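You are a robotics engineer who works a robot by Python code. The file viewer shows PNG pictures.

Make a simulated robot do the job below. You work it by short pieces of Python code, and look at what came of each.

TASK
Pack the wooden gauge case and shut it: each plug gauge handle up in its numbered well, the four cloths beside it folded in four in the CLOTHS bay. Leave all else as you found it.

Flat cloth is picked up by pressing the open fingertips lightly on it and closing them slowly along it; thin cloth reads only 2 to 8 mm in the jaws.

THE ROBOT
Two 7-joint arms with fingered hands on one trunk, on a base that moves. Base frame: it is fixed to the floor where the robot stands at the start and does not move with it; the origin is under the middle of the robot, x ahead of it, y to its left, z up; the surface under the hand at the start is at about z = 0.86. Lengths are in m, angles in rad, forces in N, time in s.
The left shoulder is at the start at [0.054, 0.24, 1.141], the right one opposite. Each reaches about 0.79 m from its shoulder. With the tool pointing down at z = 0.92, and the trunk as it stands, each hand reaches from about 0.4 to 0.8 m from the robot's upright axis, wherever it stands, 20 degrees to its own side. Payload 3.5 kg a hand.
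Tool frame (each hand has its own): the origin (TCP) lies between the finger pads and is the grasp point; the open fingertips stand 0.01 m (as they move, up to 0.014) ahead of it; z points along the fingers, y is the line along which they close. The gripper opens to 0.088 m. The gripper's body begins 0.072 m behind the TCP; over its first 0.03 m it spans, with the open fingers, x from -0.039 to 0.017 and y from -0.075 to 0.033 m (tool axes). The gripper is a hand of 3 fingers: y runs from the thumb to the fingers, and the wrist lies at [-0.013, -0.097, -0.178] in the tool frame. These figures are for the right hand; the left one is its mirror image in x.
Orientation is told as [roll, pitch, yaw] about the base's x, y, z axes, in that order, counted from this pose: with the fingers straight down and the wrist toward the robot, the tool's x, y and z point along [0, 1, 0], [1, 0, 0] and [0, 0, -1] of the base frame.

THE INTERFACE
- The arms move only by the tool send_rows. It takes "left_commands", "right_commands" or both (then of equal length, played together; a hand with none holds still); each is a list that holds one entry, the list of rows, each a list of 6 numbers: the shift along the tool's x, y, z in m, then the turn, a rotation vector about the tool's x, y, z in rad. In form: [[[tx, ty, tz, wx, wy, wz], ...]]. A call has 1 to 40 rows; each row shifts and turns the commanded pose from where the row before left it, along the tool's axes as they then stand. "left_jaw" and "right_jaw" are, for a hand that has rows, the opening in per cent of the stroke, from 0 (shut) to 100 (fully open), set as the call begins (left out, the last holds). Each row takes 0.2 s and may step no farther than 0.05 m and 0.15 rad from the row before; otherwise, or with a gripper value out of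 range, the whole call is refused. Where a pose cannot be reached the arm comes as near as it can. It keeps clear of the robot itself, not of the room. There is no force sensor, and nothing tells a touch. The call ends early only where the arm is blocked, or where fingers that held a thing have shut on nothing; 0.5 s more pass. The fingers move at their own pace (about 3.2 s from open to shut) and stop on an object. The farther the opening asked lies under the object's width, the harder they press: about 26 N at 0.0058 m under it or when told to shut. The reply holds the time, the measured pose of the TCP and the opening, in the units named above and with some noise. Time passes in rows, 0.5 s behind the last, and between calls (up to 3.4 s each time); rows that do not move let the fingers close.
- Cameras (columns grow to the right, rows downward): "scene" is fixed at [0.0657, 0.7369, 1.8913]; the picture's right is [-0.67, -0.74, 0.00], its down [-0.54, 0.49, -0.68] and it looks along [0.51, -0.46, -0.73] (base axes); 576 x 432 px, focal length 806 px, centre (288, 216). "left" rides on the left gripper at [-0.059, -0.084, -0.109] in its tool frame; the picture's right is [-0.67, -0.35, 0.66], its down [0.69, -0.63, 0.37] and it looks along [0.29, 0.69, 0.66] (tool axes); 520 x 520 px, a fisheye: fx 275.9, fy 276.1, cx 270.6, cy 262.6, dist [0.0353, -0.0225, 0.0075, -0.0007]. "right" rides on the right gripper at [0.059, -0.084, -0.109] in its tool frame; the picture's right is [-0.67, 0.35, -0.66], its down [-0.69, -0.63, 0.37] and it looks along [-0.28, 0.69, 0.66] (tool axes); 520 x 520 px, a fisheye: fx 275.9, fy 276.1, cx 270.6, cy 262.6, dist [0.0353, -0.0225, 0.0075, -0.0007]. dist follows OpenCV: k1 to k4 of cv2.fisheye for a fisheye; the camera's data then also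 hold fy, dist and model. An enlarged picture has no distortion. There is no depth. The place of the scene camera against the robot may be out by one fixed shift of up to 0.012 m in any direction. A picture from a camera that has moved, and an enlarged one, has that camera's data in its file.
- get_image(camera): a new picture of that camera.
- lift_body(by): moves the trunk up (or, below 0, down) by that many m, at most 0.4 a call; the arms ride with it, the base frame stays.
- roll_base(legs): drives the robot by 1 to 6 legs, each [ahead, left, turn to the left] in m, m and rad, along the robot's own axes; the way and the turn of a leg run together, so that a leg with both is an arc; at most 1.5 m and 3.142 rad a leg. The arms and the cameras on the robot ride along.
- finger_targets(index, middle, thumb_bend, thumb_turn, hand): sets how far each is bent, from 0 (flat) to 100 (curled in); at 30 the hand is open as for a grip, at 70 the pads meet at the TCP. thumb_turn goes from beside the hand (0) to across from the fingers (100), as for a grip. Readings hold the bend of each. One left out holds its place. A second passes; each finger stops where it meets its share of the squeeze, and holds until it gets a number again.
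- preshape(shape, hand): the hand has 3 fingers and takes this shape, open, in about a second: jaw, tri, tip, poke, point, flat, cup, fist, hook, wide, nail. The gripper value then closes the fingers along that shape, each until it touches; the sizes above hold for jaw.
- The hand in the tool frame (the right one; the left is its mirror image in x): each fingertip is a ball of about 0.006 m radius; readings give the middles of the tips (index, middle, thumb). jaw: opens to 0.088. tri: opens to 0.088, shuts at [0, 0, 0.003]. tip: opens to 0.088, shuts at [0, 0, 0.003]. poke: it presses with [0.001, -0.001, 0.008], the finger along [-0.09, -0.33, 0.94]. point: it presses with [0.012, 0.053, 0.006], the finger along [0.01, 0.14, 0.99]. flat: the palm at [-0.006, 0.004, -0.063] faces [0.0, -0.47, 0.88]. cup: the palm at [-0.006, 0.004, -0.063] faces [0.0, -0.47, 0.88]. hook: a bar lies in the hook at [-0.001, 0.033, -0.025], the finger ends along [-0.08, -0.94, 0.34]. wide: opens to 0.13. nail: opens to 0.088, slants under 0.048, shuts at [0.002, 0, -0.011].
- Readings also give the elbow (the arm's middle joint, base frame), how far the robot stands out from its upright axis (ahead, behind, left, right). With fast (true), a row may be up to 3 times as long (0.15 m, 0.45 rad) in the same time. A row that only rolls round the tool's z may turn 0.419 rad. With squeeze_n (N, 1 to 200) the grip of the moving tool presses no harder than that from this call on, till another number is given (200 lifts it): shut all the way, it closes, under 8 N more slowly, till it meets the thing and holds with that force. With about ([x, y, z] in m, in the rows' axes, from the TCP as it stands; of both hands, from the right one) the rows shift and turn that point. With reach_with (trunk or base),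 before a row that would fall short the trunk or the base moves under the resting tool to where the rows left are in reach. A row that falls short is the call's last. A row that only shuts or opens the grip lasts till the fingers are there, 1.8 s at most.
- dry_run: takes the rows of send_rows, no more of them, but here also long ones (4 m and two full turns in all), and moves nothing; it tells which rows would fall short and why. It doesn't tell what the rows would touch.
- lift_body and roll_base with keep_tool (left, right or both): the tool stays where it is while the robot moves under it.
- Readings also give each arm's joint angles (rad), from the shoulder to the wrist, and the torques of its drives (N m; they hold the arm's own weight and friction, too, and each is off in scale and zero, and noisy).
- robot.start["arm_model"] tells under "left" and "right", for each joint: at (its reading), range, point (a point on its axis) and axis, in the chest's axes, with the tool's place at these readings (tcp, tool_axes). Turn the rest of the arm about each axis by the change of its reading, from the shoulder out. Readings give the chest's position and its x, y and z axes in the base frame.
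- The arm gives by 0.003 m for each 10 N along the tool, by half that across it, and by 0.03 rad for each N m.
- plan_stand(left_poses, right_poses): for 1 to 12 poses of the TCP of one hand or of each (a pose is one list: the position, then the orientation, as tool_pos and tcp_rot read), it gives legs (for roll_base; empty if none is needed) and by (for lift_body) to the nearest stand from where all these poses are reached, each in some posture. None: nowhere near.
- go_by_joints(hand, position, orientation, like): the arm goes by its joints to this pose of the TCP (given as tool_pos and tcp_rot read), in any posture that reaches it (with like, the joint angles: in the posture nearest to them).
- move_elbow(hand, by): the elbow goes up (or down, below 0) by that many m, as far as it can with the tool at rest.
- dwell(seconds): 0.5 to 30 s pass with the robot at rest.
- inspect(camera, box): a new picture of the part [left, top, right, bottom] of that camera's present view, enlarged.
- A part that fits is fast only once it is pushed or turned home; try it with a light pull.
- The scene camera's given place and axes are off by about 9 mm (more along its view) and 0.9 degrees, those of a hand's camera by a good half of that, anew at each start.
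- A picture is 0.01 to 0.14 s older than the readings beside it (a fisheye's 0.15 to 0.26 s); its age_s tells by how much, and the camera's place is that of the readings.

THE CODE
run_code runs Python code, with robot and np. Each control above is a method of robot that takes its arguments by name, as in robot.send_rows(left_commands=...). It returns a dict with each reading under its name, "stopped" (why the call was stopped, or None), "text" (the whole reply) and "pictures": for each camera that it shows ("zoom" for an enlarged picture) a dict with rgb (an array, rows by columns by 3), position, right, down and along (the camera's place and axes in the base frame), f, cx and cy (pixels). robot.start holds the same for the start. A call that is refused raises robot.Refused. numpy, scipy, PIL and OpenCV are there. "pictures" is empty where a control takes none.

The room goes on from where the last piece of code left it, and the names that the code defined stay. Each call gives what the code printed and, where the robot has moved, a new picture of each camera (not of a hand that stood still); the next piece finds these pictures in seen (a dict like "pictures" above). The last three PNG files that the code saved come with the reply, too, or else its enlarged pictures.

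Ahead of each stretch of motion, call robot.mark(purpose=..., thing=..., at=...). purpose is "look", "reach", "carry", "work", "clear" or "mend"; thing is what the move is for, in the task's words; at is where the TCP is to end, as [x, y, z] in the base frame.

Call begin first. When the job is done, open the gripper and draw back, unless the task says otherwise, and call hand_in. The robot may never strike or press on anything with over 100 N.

Request:
begin()

```text
The code runs in /workdir/runs/start0.
t: 0.0
left_tool_pos: [0.3944, 0.4, 1.1954]
left_tcp_rot: [0.0, 0.002, 0.0]
left_opening: 0.0876
left_shape: jaw
left_bend: [30.0, 30.0, 30.0, 97.0]
left_fingertips: [[-0.0055, 0.0485, 0.0017], [0.0093, 0.0493, 0.0033], [-0.0001, -0.0508, 0.0012]]
left_joint angles: [0.086, 1.768, 0.761, 1.955, 2.321, -1.902, 1.145]
left_joint torques: [3.75, 10.4, 3.88, -1.82, -0.15, 0.14, 0.02]
left_elbow: [0.087, 0.531, 1.217]
right_tool_pos: [0.4639, 0.0564, 1.1581]
right_tcp_rot: [-0.002, 0.002, 0.0]
right_opening: 0.0876
right_shape: jaw
right_bend: [30.0, 30.0, 30.0, 97.0]
right_fingertips: [[0.0048, 0.0491, 0.0021], [-0.0084, 0.0509, 0.0025], [0.0001, -0.0497, 0.0017]]
right_joint angles: [2.32, 0.641, -1.496, 1.689, -2.101, 1.712, -2.105]
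right_joint torques: [12.28, 4.46, 4.13, -3.37, -0.28, -0.22, 0.13]
right_elbow: [0.314, -0.241, 1.352]
trunk travel left (down, up): [-0.223, 0.232]
robot x, y, heading: [-0.0013, 0.0015, 0.001]
stands out: [0.53, 0.23, 0.6, 0.31]
chest position: [0.016, 0.0019, 1.1454]
chest axes: [[0.9894, -0.0002, -0.1452], [0.0, 1.0, -0.0017], [0.1452, 0.0017, 0.9894]]
at 0 s; pictures: scene, right, left
```

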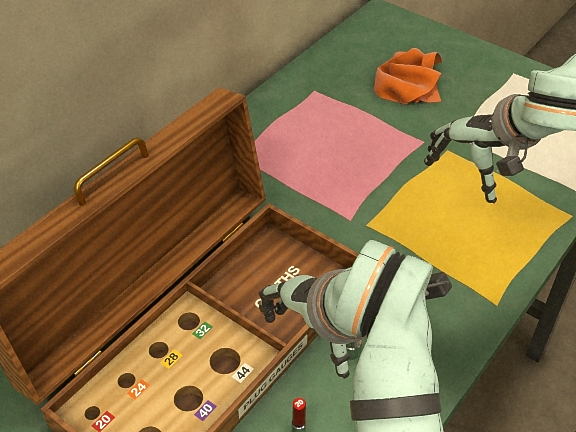

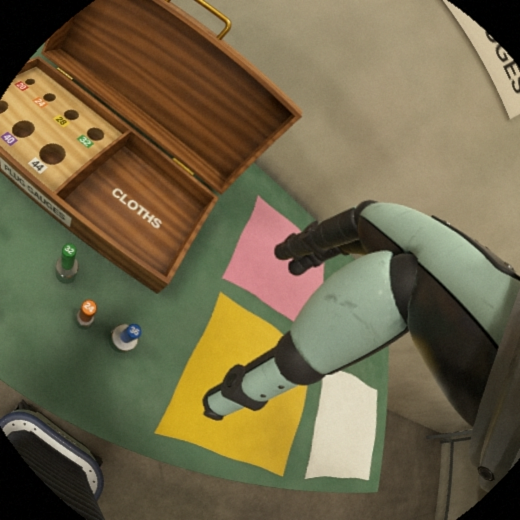

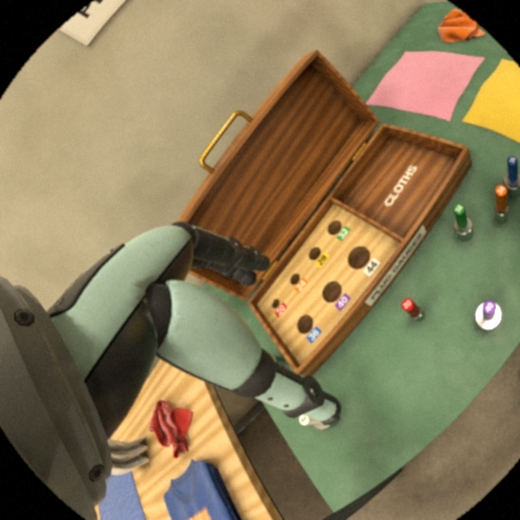

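```python
import numpy as np, cv2, os
from PIL import Image
print(robot.start.keys())
for c,p in robot.start['pictures'].items():
    print(c,{k:v for k,v in p.items() if k!='rgb'})
print(robot.start['arm_model'])
print(os.getcwd(), os.listdir('.'))
def save(img,name,scale=1):
    im=Image.fromarray(img)
    if scale!=1: im=im.resize((int(im.width*scale),int(im.height*scale)),Image.LANCZOS)
    im.save(name)
for c in ['scene','left','right']:
    save(robot.start['pictures'][c]['rgb'],f's_{c}.png',2)
```

```text
dict_keys(['stopped', 'text', 't', 'left_tool_pos', 'left_tcp_rot', 'left_opening', 'left_shape', 'left_bend', 'left_fingertips', 'left_joint angles', 'left_joint torques', 'left_elbow', 'right_tool_pos', 'right_tcp_rot', 'right_opening', 'right_shape', 'right_bend', 'right_fingertips', 'right_joint angles', 'right_joint torques', 'right_elbow', 'trunk travel left (down, up)', 'robot x, y, heading', 'stands out', 'chest position', 'chest axes', 'pictures', 'arm_model'])
scene {'position': array([0.0657, 0.7369, 1.8913]), 'right': array([-0.6731, -0.7395,  0.    ]), 'down': array([-0.5402,  0.4917, -0.683 ]), 'along': array([ 0.5051, -0.4597, -0.7305]), 'f': 806.1, 'cx': 288.0, 'cy': 216.0, 'age_s': 0.064}
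right {'position': array([0.3816, 0.1143, 1.2671]), 'right': array([ 0.3482, -0.6703,  0.6553]), 'down': array([-0.63 , -0.685, -0.366]), 'along': array([ 0.6941, -0.2855, -0.6608]), 'f': 275.9, 'cx': 270.6, 'cy': 262.6, 'fy': 276.1, 'dist': array([ 0.0353, -0.0225,  0.0075, -0.0007]), 'model': 'fisheye', 'age_s': 0.183}
left {'position': array([0.3118, 0.3411, 1.305 ]), 'right': array([-0.3488, -0.6692, -0.6562]), 'down': array([-0.6293,  0.6861, -0.3651]), 'along': array([ 0.6945,  0.2856, -0.6603]), 'f': 275.9, 'cx': 270.6, 'cy': 262.6, 'fy': 276.1, 'dist': array([ 0.0353, -0.0225,  0.0075, -0.0007]), 'model': 'fisheye', 'age_s': 0.185}
{'left': {'at': [0.0857, 1.76837, 0.76149, 1.95425, 2.32042, -1.90154, 1.14459], 'range': [[-1.15192, 2.96706], [-0.40143, 2.56563], [-2.56563, 2.56563], [0.03491, 2.51327], [-2.86234, 2.86234], [-2.86234, 2.86234], [-3.00197, 3.00197]], 'point': [[0.0369, 0.1711, 0.0012], [0.0386, 0.2384, 0.0014], [0.0393, 0.327, 0.0193], [0.0601, 0.5291, 0.0823], [0.1232, 0.5071, 0.1511], [0.2417, 0.408, 0.2691], [0.2809, 0.4082, 0.2306]], 'axis': [[0.001, -0.9548, -0.2971], [0.9961, -0.0252, 0.0842], [-0.008, -0.9801, -0.1984], [0.7507, 0.1252, -0.6486], [-0.6096, 0.5096, -0.6072], [-0.9092, -0.3584, -0.2118], [-0.7124, -0.003, 0.7017]], 'slides': [False, False, False, False, False, False, False], 'tcp': [0.3636, 0.396, 0.1074], 'tool_axes': [[-0.0012, 1.0, 0.0031], [0.9892, 0.0008, 0.1466], [0.1466, 0.0032, -0.9892]]}, 'right': {'at': [2.31954, 0.64001, -1.49575, 1.68965, -2.10085, 1.71252, -2.10434], 'range': [[-1.15192, 2.96706], [-0.40143, 2.56563], [-2.56563, 2.56563], [0.03491, 2.51327], [-2.86234, 2.86234], [-2.86234, 2.86234], [-3.00197, 3.00197]], 'point': [[0.037, -0.1749, 0.0006], [0.0515, -0.2325, 0.0325], [0.1137, -0.2442, 0.0969], [0.2645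, -0.2433, 0.2471], [0.2949, -0.1531, 0.2591], [0.3162, 0.0393, 0.2413], [0.3553, 0.0394, 0.2027]], 'axis': [[-0.0005, -0.9558, 0.2939], [0.6825, -0.2151, -0.6985], [0.6889, -0.1299, 0.7132], [-0.6989, 0.142, 0.701], [0.1093, 0.9898, -0.0916], [-0.1674, 0.4423, -0.8811], [0.7123, 0.0021, -0.7019]], 'slides': [False, False, False, False, False, False, False], 'tcp': [0.438, 0.0525, 0.0796], 'tool_axes': [[-0.0008, 1.0, 0.0022], [0.9892, 0.0004, 0.1464], [0.1464, 0.0023, -0.9892]]}}
/workdir/runs/start0 ['now.json', '.link', '.new', '.mark', '.shown', 'printed.txt', 'pics']
at 0 s; pictures: s_scene.png, s_left.png, s_right.png
```

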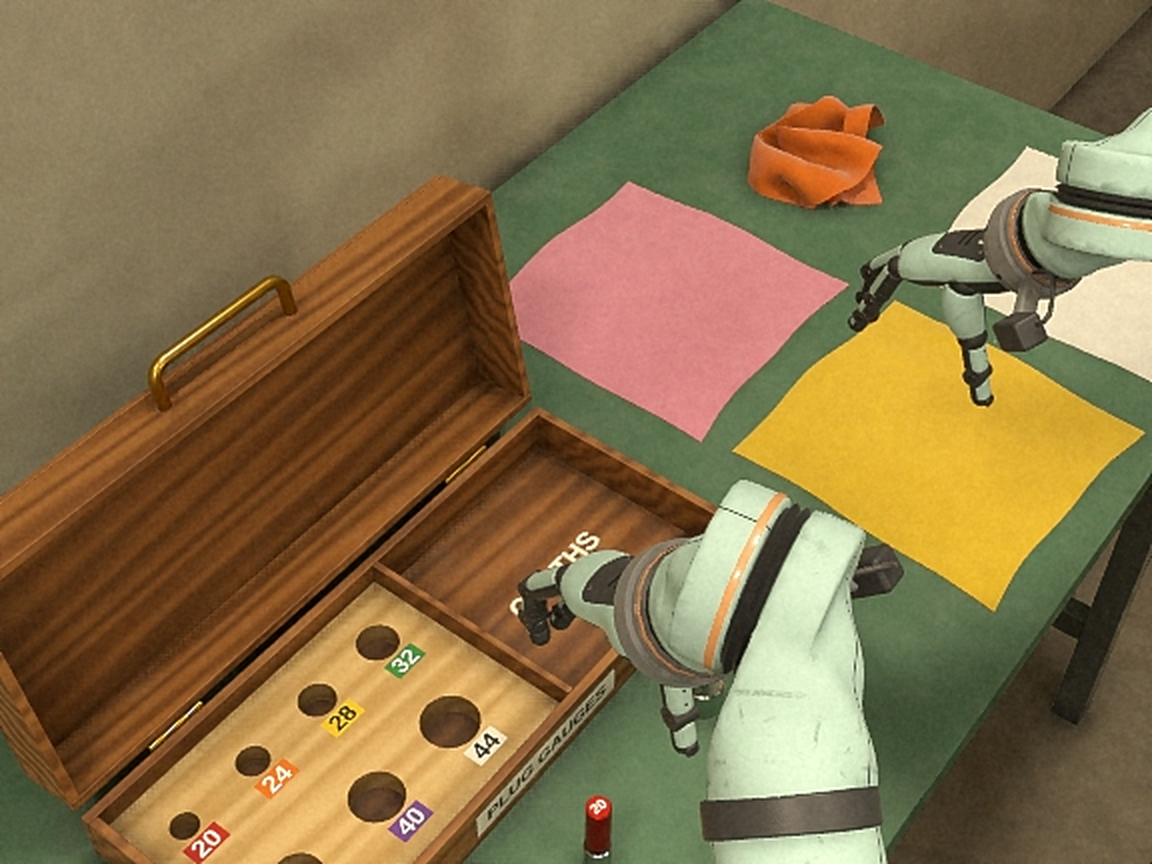

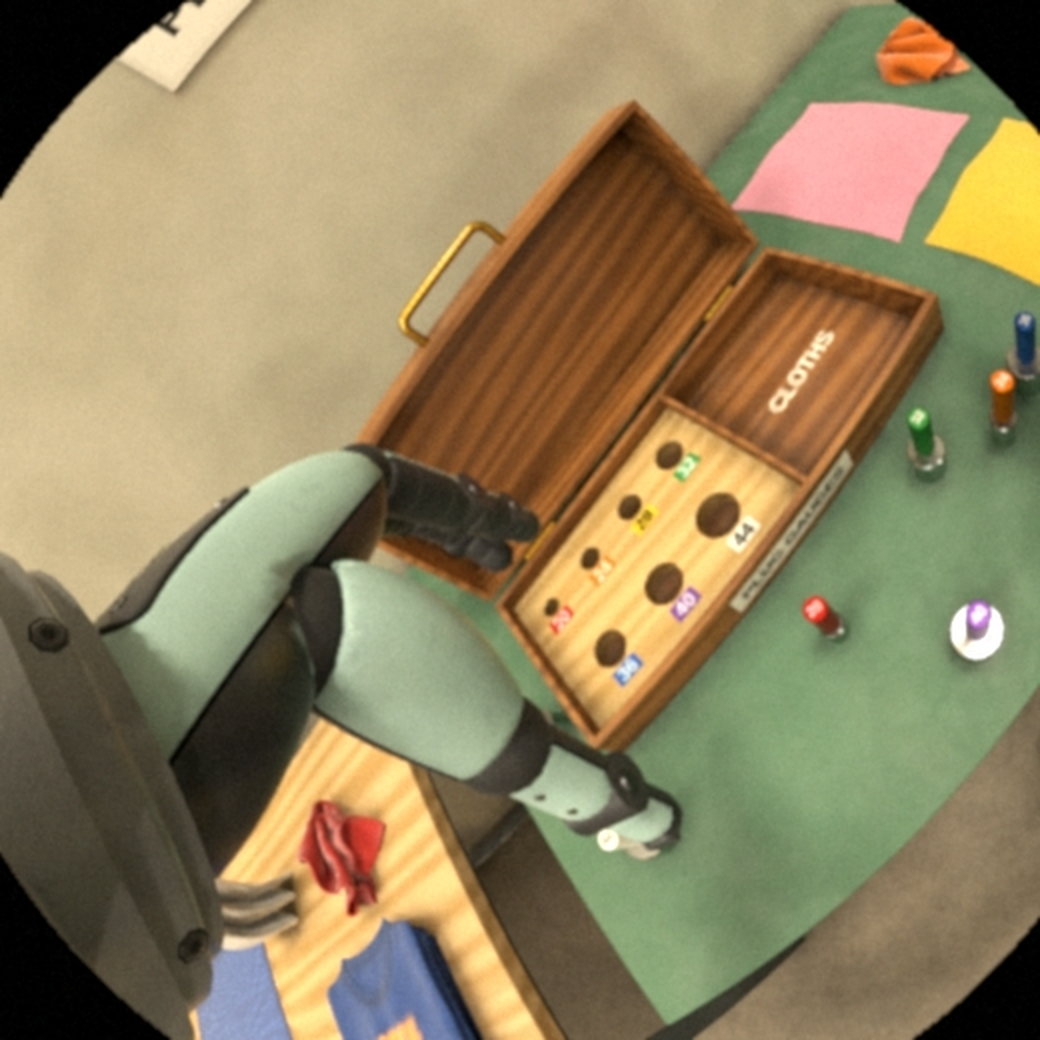

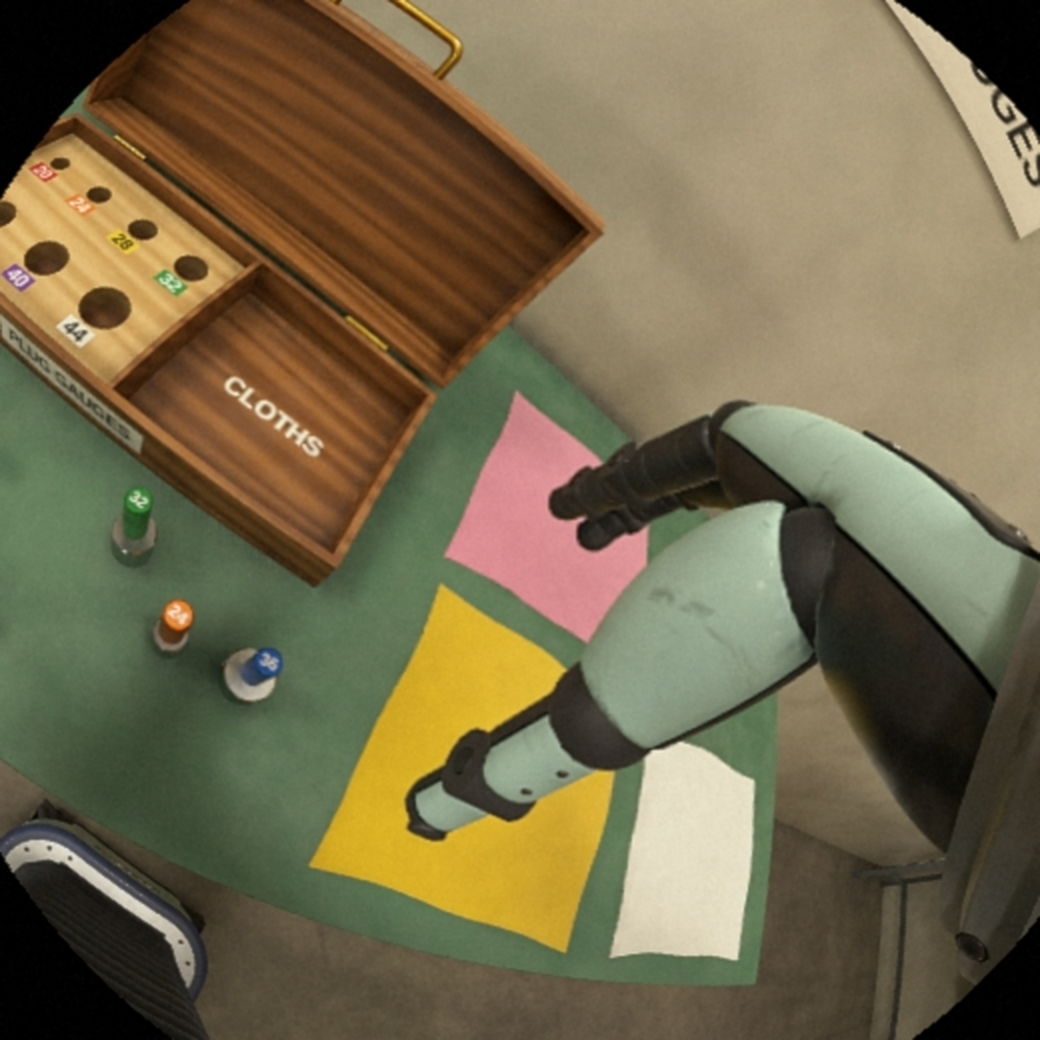

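```python
Z={}
def zoom(cam,box,name):
    r=robot.inspect(camera=cam,box=box)
    p=r['pictures']['zoom']; Z[name]=p
    save(p['rgb'],name+'.png')
    print(name,p['rgb'].shape,{k:(np.round(v,4) if not isinstance(v,str) else v) for k,v in p.items() if k!='rgb'})
    return p
zoom('left',[240,320,380,460],'z1')
zoom('left',[380,130,520,350],'z2')
zoom('left',[70,340,290,520],'z3');
```

```text
z1 (520, 520, 3) {'position': array([0.3118, 0.3411, 1.305 ]), 'right': array([-0.3488, -0.6692, -0.6562]), 'down': array([-0.6293,  0.6861, -0.3651]), 'along': array([ 0.6945,  0.2856, -0.6603]), 'f': np.float64(744.6), 'cx': np.float64(121.4), 'cy': np.float64(-157.8), 'age_s': np.float64(0.185)}
z2 (520, 520, 3) {'position': array([0.3118, 0.3411, 1.305 ]), 'right': array([-0.3488, -0.6692, -0.6562]), 'down': array([-0.6293,  0.6861, -0.3651]), 'along': array([ 0.6945,  0.2856, -0.6603]), 'f': np.float64(437.0), 'cx': np.float64(-134.5), 'cy': np.float64(321.9), 'age_s': np.float64(0.185)}
z3 (520, 520, 3) {'position': array([0.3118, 0.3411, 1.305 ]), 'right': array([-0.3488, -0.6692, -0.6562]), 'down': array([-0.6293,  0.6861, -0.3651]), 'along': array([ 0.6945,  0.2856, -0.6603]), 'f': np.float64(231.8), 'cx': np.float64(497.0), 'cy': np.float64(22.6), 'age_s': np.float64(0.185)}
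at 0 s; pictures: z1.png, z2.png, z3.png
```

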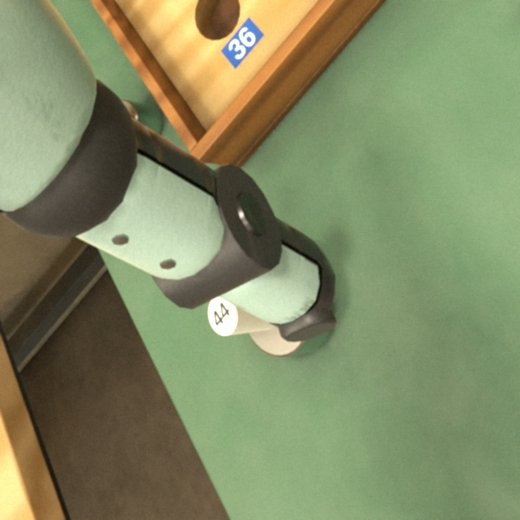

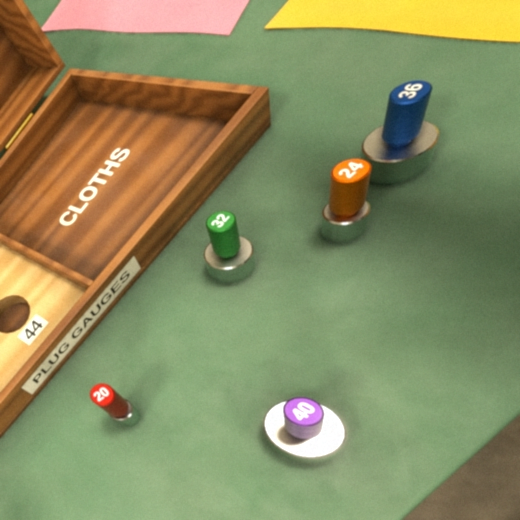

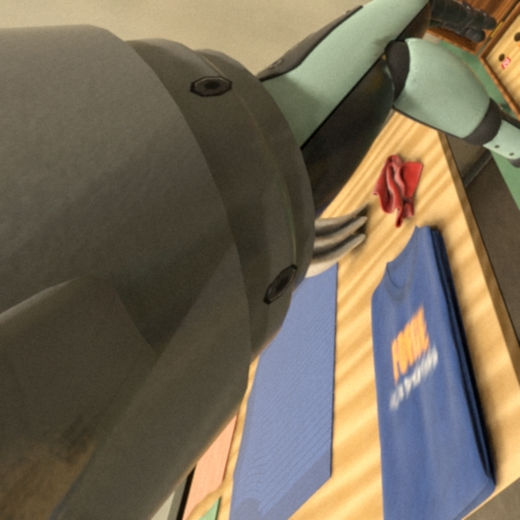

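```python
from scipy.spatial.transform import Rotation as Rot
from scipy.optimize import least_squares
def camR(p): return np.array([p['right'],p['down'],p['along']],float)
def proj(p,X):
    X=np.asarray(X,float); sh=X.shape[:-1]
    v=(X.reshape(-1,3)-p['position'])@camR(p).T
    if p.get('model')=='fisheye':
        r=np.hypot(v[:,0],v[:,1]); th=np.arctan2(r,v[:,2]); k=p['dist']
        td=th*(1+k[0]*th**2+k[1]*th**4+k[2]*th**6+k[3]*th**8)
        s=td/np.maximum(r,1e-9)
        u=np.stack([p['f']*v[:,0]*s+p['cx'],p['fy']*v[:,1]*s+p['cy']],1)
    else:
        u=np.stack([p['f']*v[:,0]/v[:,2]+p['cx'],p['f']*v[:,1]/v[:,2]+p['cy']],1)
        u[v[:,2]<=0]=-1e4
    return u.reshape(sh+(2,))
def ray(p,uv):
    u,v=uv
    if p.get('model')=='fisheye':
        x=(u-p['cx'])/p['f']; y=(v-p['cy'])/p['fy']; td=np.hypot(x,y); th=td; k=p['dist']
        for _ in range(20):
            th=th-(th*(1+k[0]*th**2+k[1]*th**4+k[2]*th**6+k[3]*th**8)-td)/(1+3*k[0]*th**2+5*k[1]*th**4+7*k[2]*th**6+9*k[3]*th**8)
        d=np.array([np.sin(th)*x/max(td,1e-9),np.sin(th)*y/max(td,1e-9),np.cos(th)])
    else:
        d=np.array([(u-p['cx'])/p['f'],(v-p['cy'])/p['f'],1.]); d/=np.linalg.norm(d)
    return camR(p).T@d
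def onz(p,uv,z):
    d=ray(p,uv); t=(z-p['position'][2])/d[2]; return p['position']+t*d
def tri(obs):
    A=np.zeros((3,3));b=np.zeros(3)
    for p,uv in obs:
        d=ray(p,uv); M=np.eye(3)-np.outer(d,d); A+=M; b+=M@p['position']
    X=np.linalg.solve(A,b)
    return X,[float(np.linalg.norm(np.cross(X-p['position'],ray(p,uv)))) for p,uv in obs]
def ortho(p,z,xr,yr,res=0.001,grid=0.05):
    xs=np.arange(xr[1],xr[0],-res); ys=np.arange(yr[1],yr[0],-res)
    Y,X=np.meshgrid(ys,xs)
    u=proj(p,np.stack([X,Y,np.full_like(X,z)],-1)).astype(np.float32)
    im=cv2.remap(np.ascontiguousarray(p['rgb']),u[...,0],u[...,1],cv2.INTER_CUBIC)
    if grid:
        o=im.copy()
        for x in np.arange(np.ceil(xr[0]/grid)*grid,xr[1],grid):
            r=int(round((xr[1]-x)/res)); cv2.line(o,(0,r),(im.shape[1],r),(255,255,255),1)
        for y in np.arange(np.ceil(yr[0]/grid)*grid,yr[1],grid):
            c=int(round((yr[1]-y)/res)); cv2.line(o,(c,0),(c,im.shape[0]),(255,255,255),1)
        im=cv2.addWeighted(o,0.3,im,0.7,0)
        for x in np.arange(np.ceil(xr[0]/grid)*grid,xr[1],grid):
            r=int(round((xr[1]-x)/res)); cv2.putText(im,f'{x:.2f}',(2,r-2),0,0.38,(0,255,255),1)
        for y in np.arange(np.ceil(yr[0]/grid)*grid,yr[1],grid):
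            c=int(round((yr[1]-y)/res)); cv2.putText(im,f'{y:.2f}',(c+1,12),0,0.38,(0,255,255),1)
    return im
S0=robot.start['pictures']
for c in ['scene','left','right']:
    save(ortho(S0[c],0.86,(0.15,0.95),(-0.7,0.75),0.0011),f'o_{c}.png')
```

```text
at 0 s; pictures: o_scene.png, o_left.png, o_right.png
```

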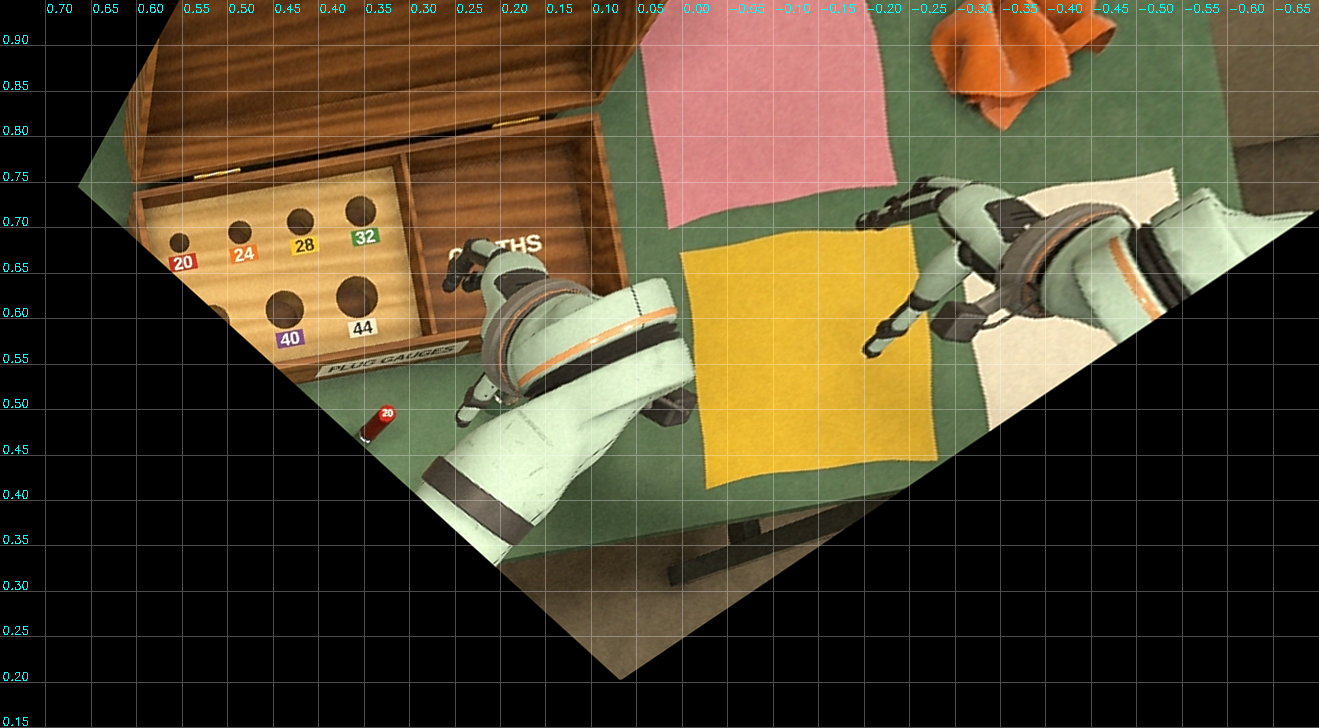

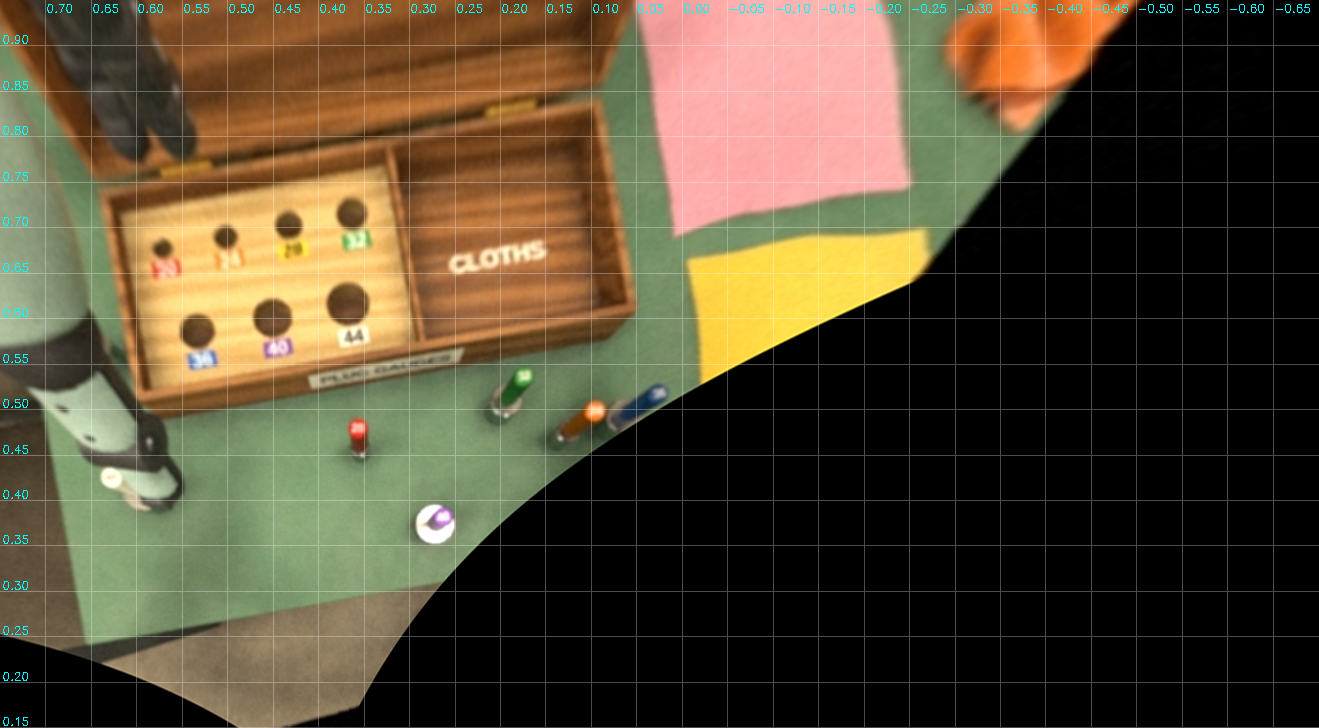

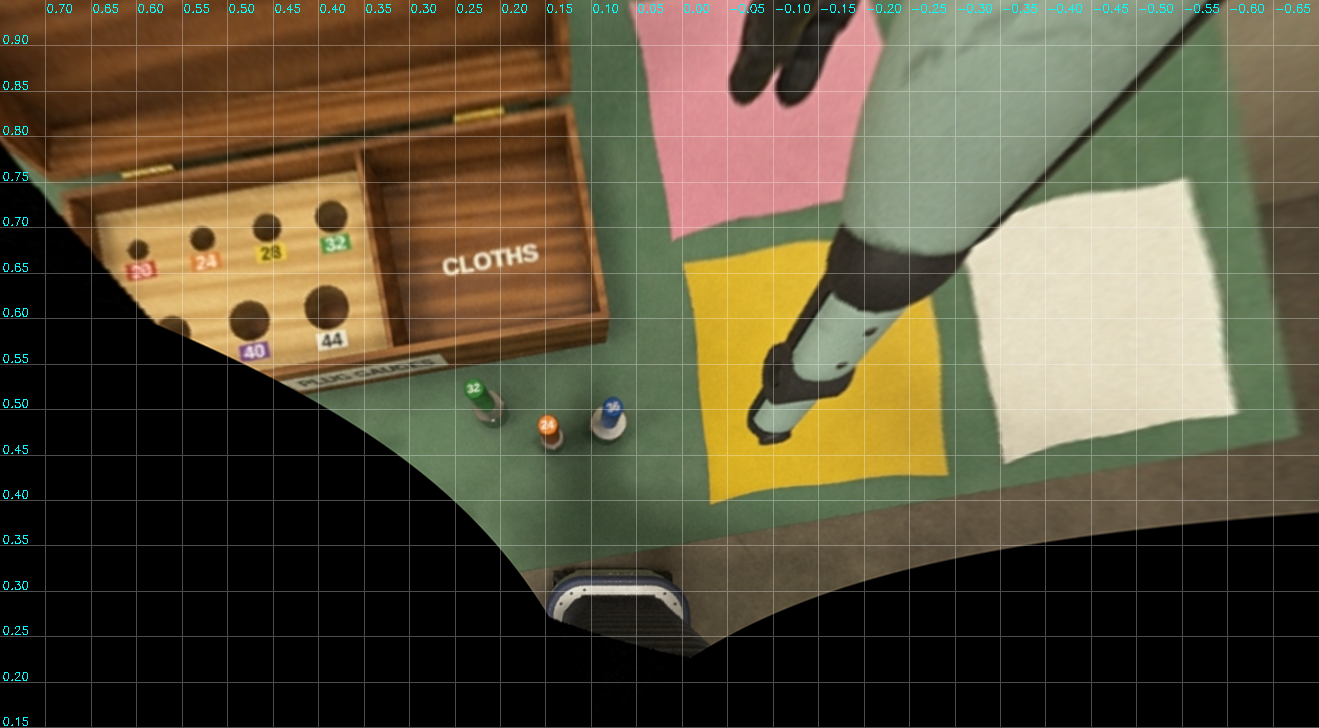

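```python
import time
def zoomq(cam,box):
    return robot.inspect(camera=cam,box=[int(round(b)) for b in box])['pictures']['zoom']
Z['sw']=zoomq('scene',[40,260,270,432]); Z['lw']=zoomq('left',[240,190,410,380]); Z['rw']=zoomq('right',[0,50,140,200])
for n in ['sw','lw','rw']: save(Z[n]['rgb'],n+'.png',1.5); print(Z[n]['rgb'].shape,Z[n]['f'])
```

```text
(432, 576, 3) 2018.8
(520, 520, 3) 662.6
(520, 520, 3) 274.2
at 0 s; pictures: sw.png, lw.png, rw.png
```

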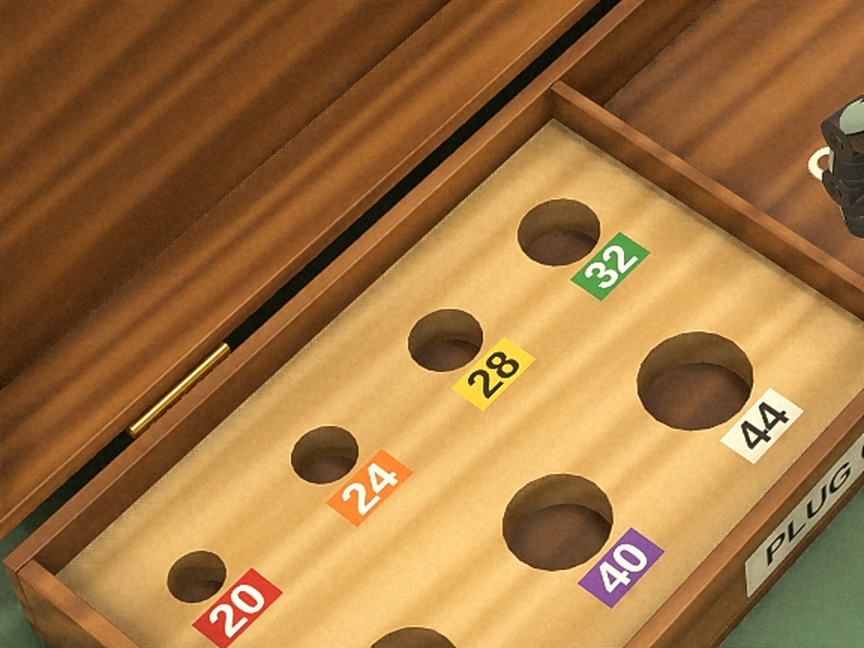

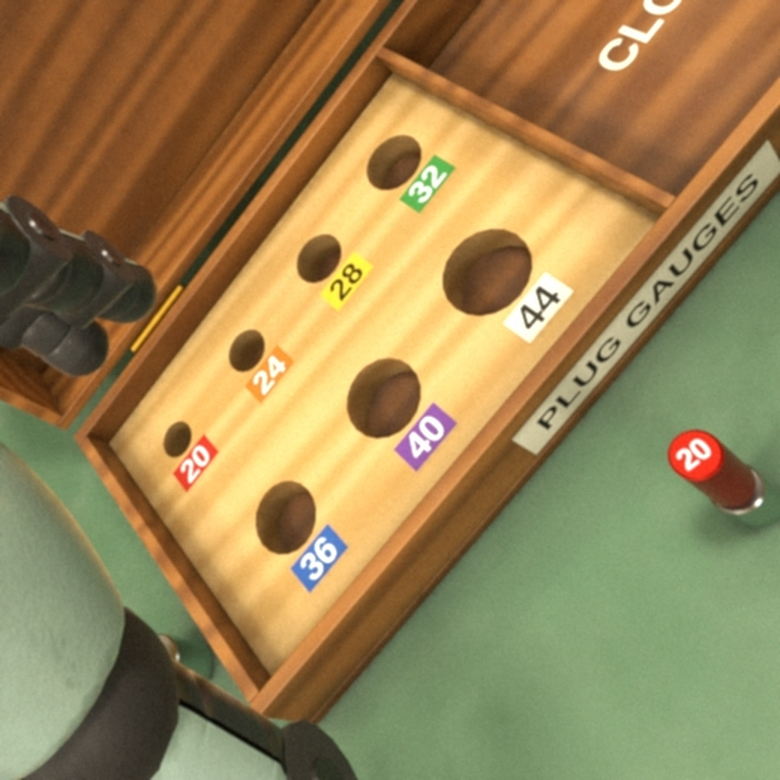

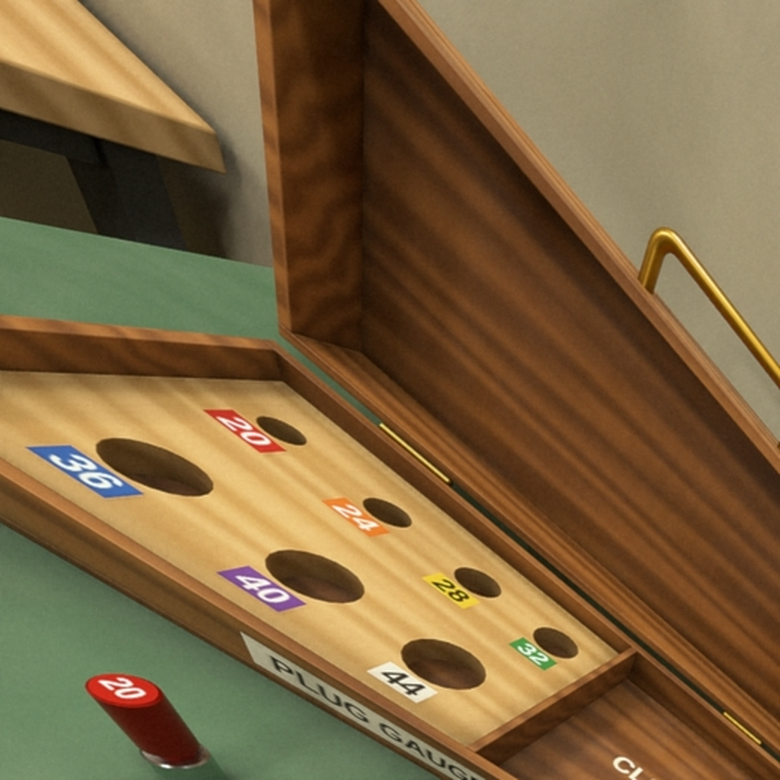

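```python
def T(*obs):
    X,e=tri([(Z[n],(u/s,v/s)) for n,u,v,s in obs]); return np.round(X,4),np.round(e,4)
pts={'w20':[(196,576),(177.5,439),(282,431)],'w24':[(324,454),(246.5,350),(387,512)],'w28':[(445,340),(319,258),(477,582)],'w32':[(559,232),(394,162),(555,643)],
'w40':[(557,521),(383.5,398),(314,576)],'w44':[(695,380),(487,272),(443,664)]}
for k,v in pts.items():
    print(k,T(('sw',*v[0],1.5),('lw',*v[1],1.5),('rw',*v[2],1.5)),T(('lw',*v[1],1.5),('rw',*v[2],1.5)))
print('w36',T(('lw',286,517,1.5),('rw',154,467,1.5)))
print('g20',T(('lw',695,455,1.5),('rw',122,690,1.5)))
print('divider back top',T(('sw',553,86,1.5),('lw',380,52,1.5),('rw',633,651,1.5)))
print('left back top',T(('sw',2,560,1.5),('lw',75,438,1.5),('rw',279,338,1.5)))
Z['L0']=S0['left'];Z['R0']=S0['right'];Z['S0']=S0['scene']
for n,l,r in [('g32',(920,417),(139,499)),('g24',(1002,380),(177,612)),('g36',(1025,320),(269,662))]:
    print(n,T(('L0',*l,2),('R0',*r,2)))
print('lid top right front',T(('L0',635,100,2),('R0',603,231,2),('S0',493,193,2)))
print('case right back',T(('L0',767,249,2),('R0',436,394,2),('S0',538,408,2)))
print('case right front',T(('L0',938,294,2),('R0',333,572,2)))
print('lid hinge right',T(('L0',757,240,2),('R0',443,385,2),('S0',531,400,2)))
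print('pink FL',T(('L0',901,240,2),('R0',445,555,2),('S0',703,440,2)))
print('yellow BL',T(('L0',925,241,2),('R0',441,584,2),('S0',734,450,2)))
print('handle R',T(('L0',478,226,2),('R0',458,44,2),('S0',278,281,2)))
print('handle L',T(('L0',404,322,2),('S0',153,372,2)))
```

```text
w20 (array([0.6558, 0.5587, 0.8907]), array([0.0073, 0.0057, 0.0035])) (array([0.6455, 0.551 , 0.8982]), array([0.0018, 0.0018]))
w24 (array([0.6676, 0.4943, 0.8904]), array([0.0069, 0.0053, 0.0036])) (array([0.657 , 0.4879, 0.8981]), array([0.0015, 0.0015]))
w28 (array([0.6794, 0.4297, 0.8893]), array([0.0066, 0.005 , 0.0036])) (array([0.6686, 0.4246, 0.8973]), array([0.0012, 0.0012]))
w32 (array([0.6917, 0.3647, 0.8879]), array([0.0063, 0.0044, 0.0038])) (array([0.6808, 0.3611, 0.8959]), array([0.0007, 0.0007]))
w40 (array([0.5833, 0.4461, 0.8919]), array([0.0082, 0.0056, 0.0041])) (array([0.5742, 0.4404, 0.8995]), array([0.0011, 0.0011]))
w44 (array([0.5976, 0.3687, 0.8905]), array([0.0078, 0.0051, 0.0041])) (array([0.5886, 0.365 , 0.8978]), array([0.0008, 0.0008]))
w36 (array([0.5598, 0.5147, 0.9012]), array([0.0014, 0.0014]))
g20 (array([0.4459, 0.3536, 0.947 ]), array([0.0005, 0.0005]))
divider back top (array([0.743 , 0.3277, 0.9036]), array([0.0055, 0.0035, 0.004 ]))
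left back top (array([0.698 , 0.6111, 0.9108]), array([0.0059, 0.0076, 0.003 ]))
g32 (array([0.493 , 0.2045, 0.9452]), array([0.0011, 0.0011]))
g24 (array([0.4624, 0.1419, 0.9449]), array([0.0001, 0.0001]))
g36 (array([0.4789, 0.083 , 0.9412]), array([0.0004, 0.0004]))
lid top right front (array([0.827 , 0.1272, 1.118 ]), array([0.0029, 0.002 , 0.0019]))
case right back (array([0.7885, 0.1191, 0.9024]), array([0.0042, 0.0022, 0.0031]))
case right front (array([0.5692, 0.0845, 0.9141]), array([0.0019, 0.0019]))
lid hinge right (array([0.794 , 0.1215, 0.9132]), array([0.0044, 0.0018, 0.0032]))
pink FL (array([0.6958, 0.0057, 0.8537]), array([0.0055, 0.0033, 0.0056]))
yellow BL (array([ 0.6693, -0.0065,  0.8535]), array([0.0052, 0.0039, 0.006 ]))
handle R (array([0.8244, 0.3243, 1.1449]), array([0.0049, 0.0034, 0.002 ]))
handle L (array([0.8143, 0.4346, 1.1384]), array([0.001, 0.001]))
at 0 s; pictures: none, as the robot has not moved
```

```python
R_DOWN=np.array([[0,1,0],[1,0,0],[0,0,-1]],float).T
def rpy2R(r): return Rot.from_euler('xyz',r).as_matrix()@R_DOWN
def R2rpy(R): return Rot.from_matrix(R@R_DOWN.T).as_euler('xyz')
def pose(st,h): return np.array(st[h+'_tool_pos'],float),rpy2R(st[h+'_tcp_rot'])
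def tipsW(st,h):
    p,R=pose(st,h); return p+np.array(st[h+'_fingertips'])@R.T
def zoom_at(cam,p,X,half):
    u=proj(p,X); H,W=p['rgb'].shape[:2]; hx=half*W/H
    l=min(max(u[0]-hx,0),W-2*hx); t=min(max(u[1]-half,0),H-2*half)
    return zoomq(cam,[l,t,l+2*hx,t+2*half])
def draw_balls(p,Xs,r=0.006,sc=2):
    im=cv2.resize(p['rgb'],None,fx=sc,fy=sc,interpolation=cv2.INTER_CUBIC)
    for X in Xs:
        d=X-p['position']; D=np.linalg.norm(d); d/=D
        a=np.cross(d,[0.3,0.2,1]); a/=np.linalg.norm(a); b=np.cross(d,a)
        t=np.linspace(0,2*np.pi,40)
        c=proj(p,X+r*(np.outer(np.cos(t),a)+np.outer(np.sin(t),b)))*sc
        cv2.polylines(im,[np.round(c*16).astype(np.int32)],True,(255,0,255),1,cv2.LINE_AA,4)
    return im
st=robot.start
Z['lt']=zoomq('left',[215,230,365,440]); Z['rt']=zoomq('right',[175,230,325,440])
save(draw_balls(Z['lt'],tipsW(st,'left')),'a.png'); save(draw_balls(Z['rt'],tipsW(st,'right')),'b.png')
Z['stl']=zoom_at('scene',S0['scene'],pose(st,'left')[0],60);Z['str']=zoom_at('scene',S0['scene'],pose(st,'right')[0],60)
save(np.vstack([draw_balls(Z['stl'],tipsW(st,'left'),sc=1.5),draw_balls(Z['str'],tipsW(st,'right'),sc=1.5)]),'c.png')
for h in ['left','right']:
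    p,R=pose(st,h); c=S0[h]; print(h,R.T@(c['position']-p),(camR(c)@R).round(4))
```

```text
left [-0.0589     -0.08281903 -0.10943458] [[-0.6692 -0.3475  0.6569]
 [ 0.6861 -0.6286  0.3664]
 [ 0.2856  0.6958  0.6589]]
right [ 0.05768221 -0.08251784 -0.10895076] [[-0.6716  0.3469 -0.6547]
 [-0.6843 -0.6293  0.3686]
 [-0.2842  0.6954  0.66  ]]
at 0 s; pictures: a.png, b.png, c.png
```

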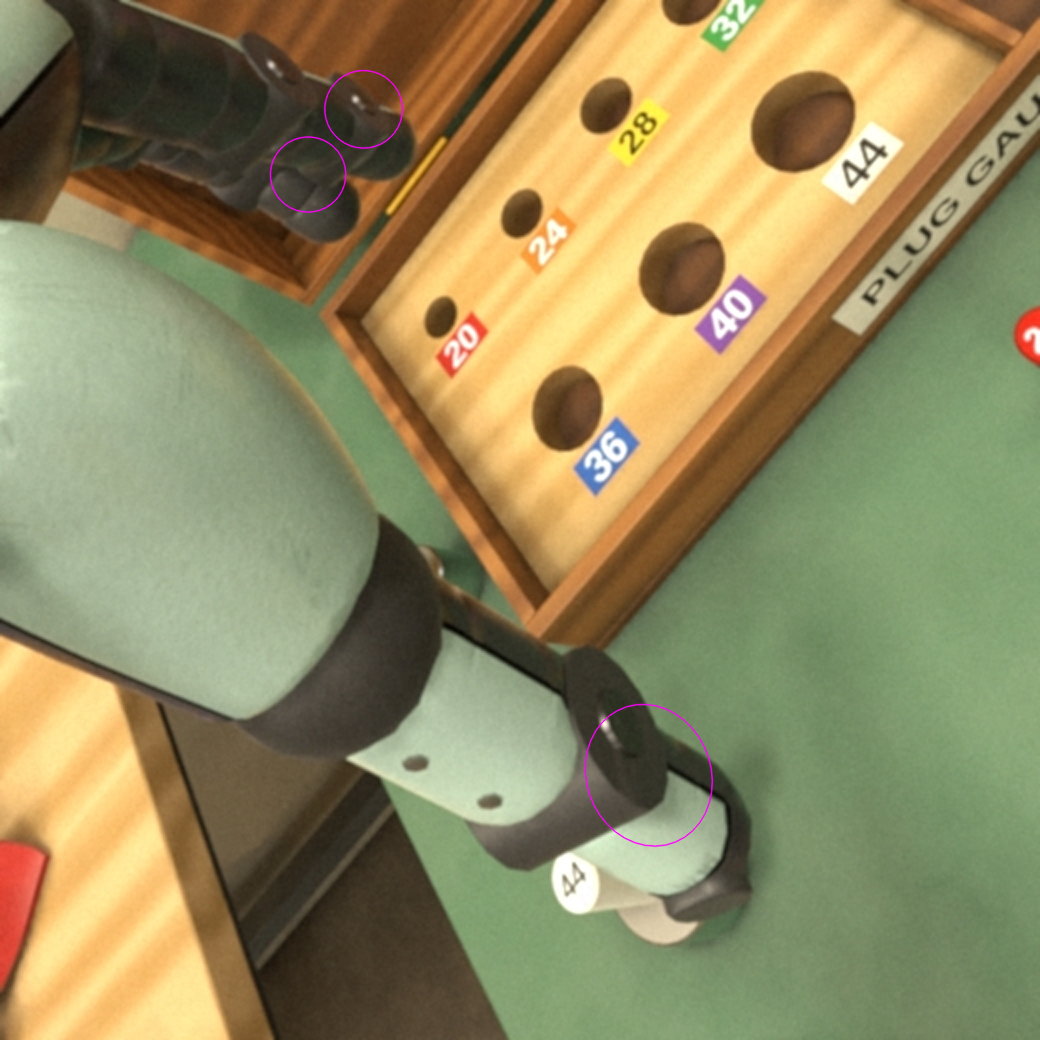

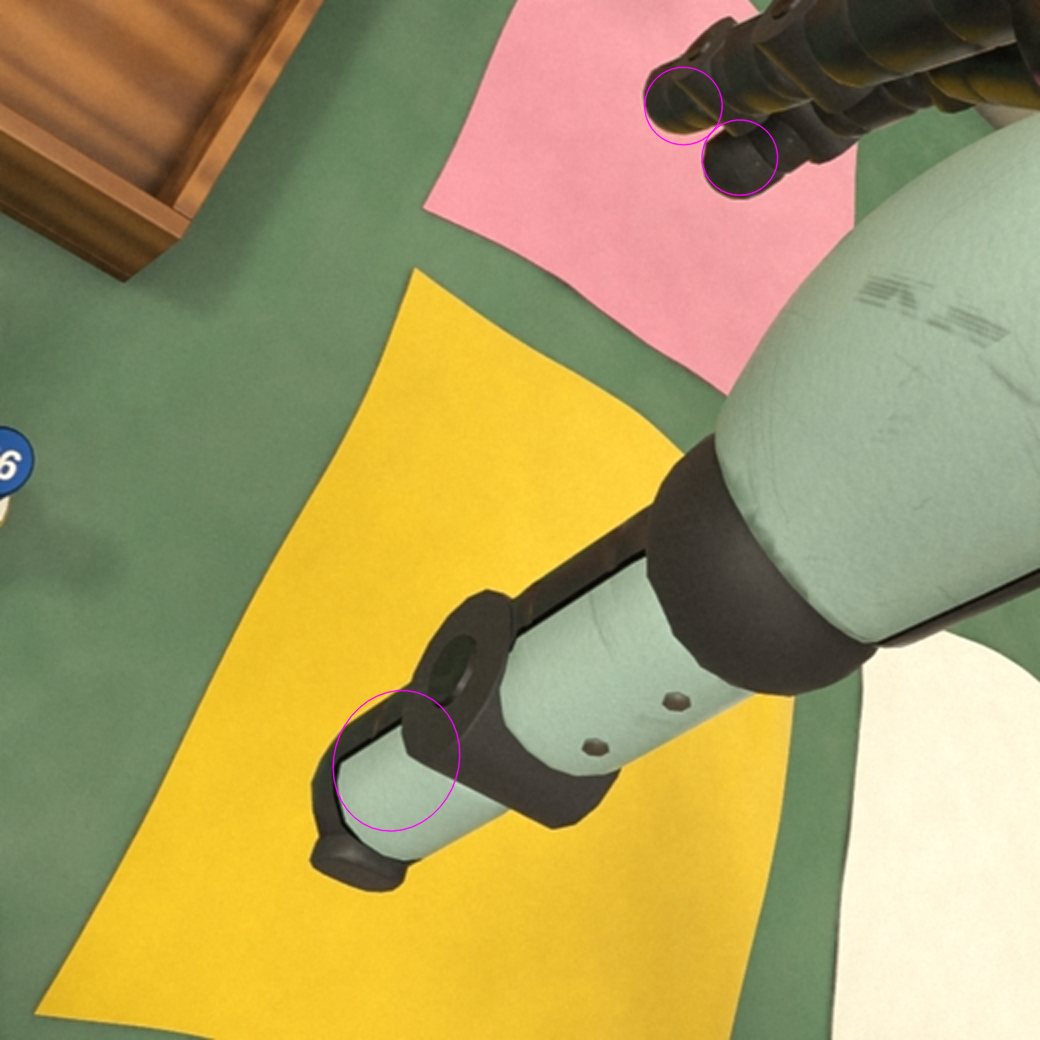

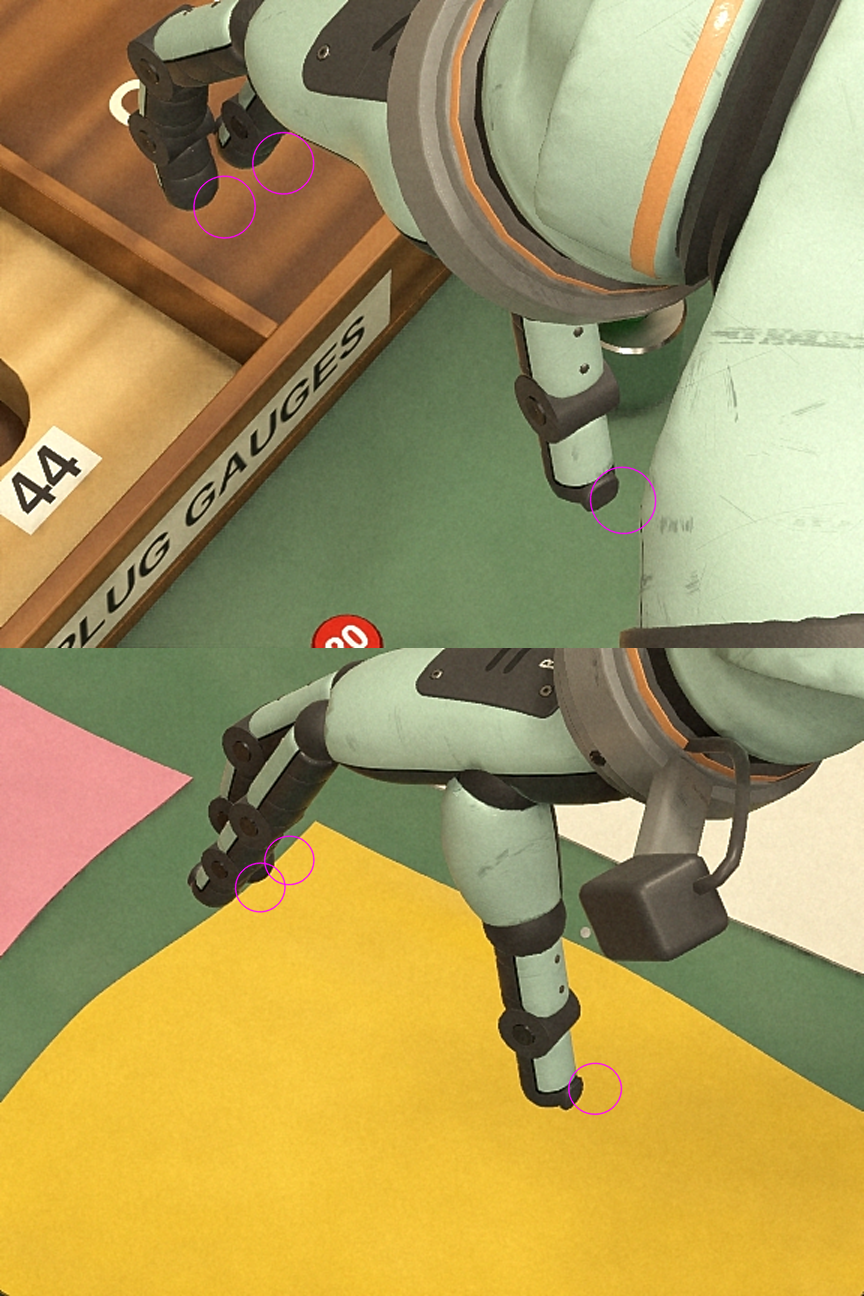

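```python
from scipy.spatial.transform import Slerp
from scipy.interpolate import PchipInterpolator, CubicSpline
ST=robot.start
CMD={h:pose(ST,h) for h in ['left','right']}
def Rz(yaw,pitch=0,roll=0): return Rot.from_euler('xyz',[roll,pitch,yaw]).as_matrix()@R_DOWN
def rows_from(p0,R0,poses):
    rows=[];p,R=p0,R0
    for q,Q in poses:
        rows.append([float(x) for x in np.r_[R.T@(q-p),Rot.from_matrix(R.T@Q).as_rotvec()]]); p,R=q,Q
    return rows
def dry(h,poses,start=None):
    p0,R0=CMD[h]
    r=robot.dry_run(**{h+'_commands':[rows_from(p0,R0,poses)]}); return r['text']
G={44:(0.40,0.58),28:(0.555,0.64),20:(0.446,0.354),40:(0.37,0.275),32:(0.493,0.2045),24:(0.462,0.142),36:(0.479,0.083)}
Wl={20:(0.6455,0.551),24:(0.657,0.488),28:(0.669,0.425),32:(0.681,0.361),36:(0.56,0.515),40:(0.574,0.44),44:(0.589,0.365)}
for k in G:
    g=G[k];w=Wl[k]
    yg=np.arctan2(g[1]-0.24,g[0]-0.05); yw=np.arctan2(w[1]-0.24,w[0]-0.05)
    print(k,round(yg,2),round(yw,2),dry('left',[(np.r_[g,1.05],Rz(yg)),(np.r_[g,0.925],Rz(yg)),(np.r_[g,1.02],Rz(yg)),(np.r_[w,1.02],Rz(yw)),(np.r_[w,0.93],Rz(yw))]))
```

```text
44 0.77 0.23 every row is in reach
left fingertips at the last pose, as now bent (base frame): [[0.637, 0.371, 0.93], [0.635, 0.384, 0.929], [0.539, 0.353, 0.931]]
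28 0.67 0.29 every row is in reach
left fingertips at the last pose, as now bent (base frame): [[0.716, 0.434, 0.93], [0.713, 0.447, 0.929], [0.62, 0.41, 0.931]]
20 0.28 0.48 every row is in reach
left fingertips at the last pose, as now bent (base frame): [[0.69, 0.569, 0.93], [0.685, 0.581, 0.929], [0.6, 0.527, 0.931]]
40 0.11 0.36 every row is in reach
left fingertips at the last pose, as now bent (base frame): [[0.621, 0.452, 0.93], [0.616, 0.465, 0.929], [0.526, 0.421, 0.931]]
32 -0.08 0.19 every row is in reach
left fingertips at the last pose, as now bent (base frame): [[0.729, 0.365, 0.93], [0.727, 0.379, 0.929], [0.631, 0.351, 0.931]]
24 -0.23 0.39 every row is in reach
left fingertips at the last pose, as now bent (base frame): [[0.703, 0.501, 0.93], [0.699, 0.515, 0.929], [0.61, 0.468, 0.931]]
36 -0.35 0.49 every row is in reach
left fingertips at the last pose, as now bent (base frame): [[0.604, 0.533, 0.93], [0.599, 0.546, 0.929], [0.515, 0.49, 0.931]]
at 0 s; pictures: scene
```

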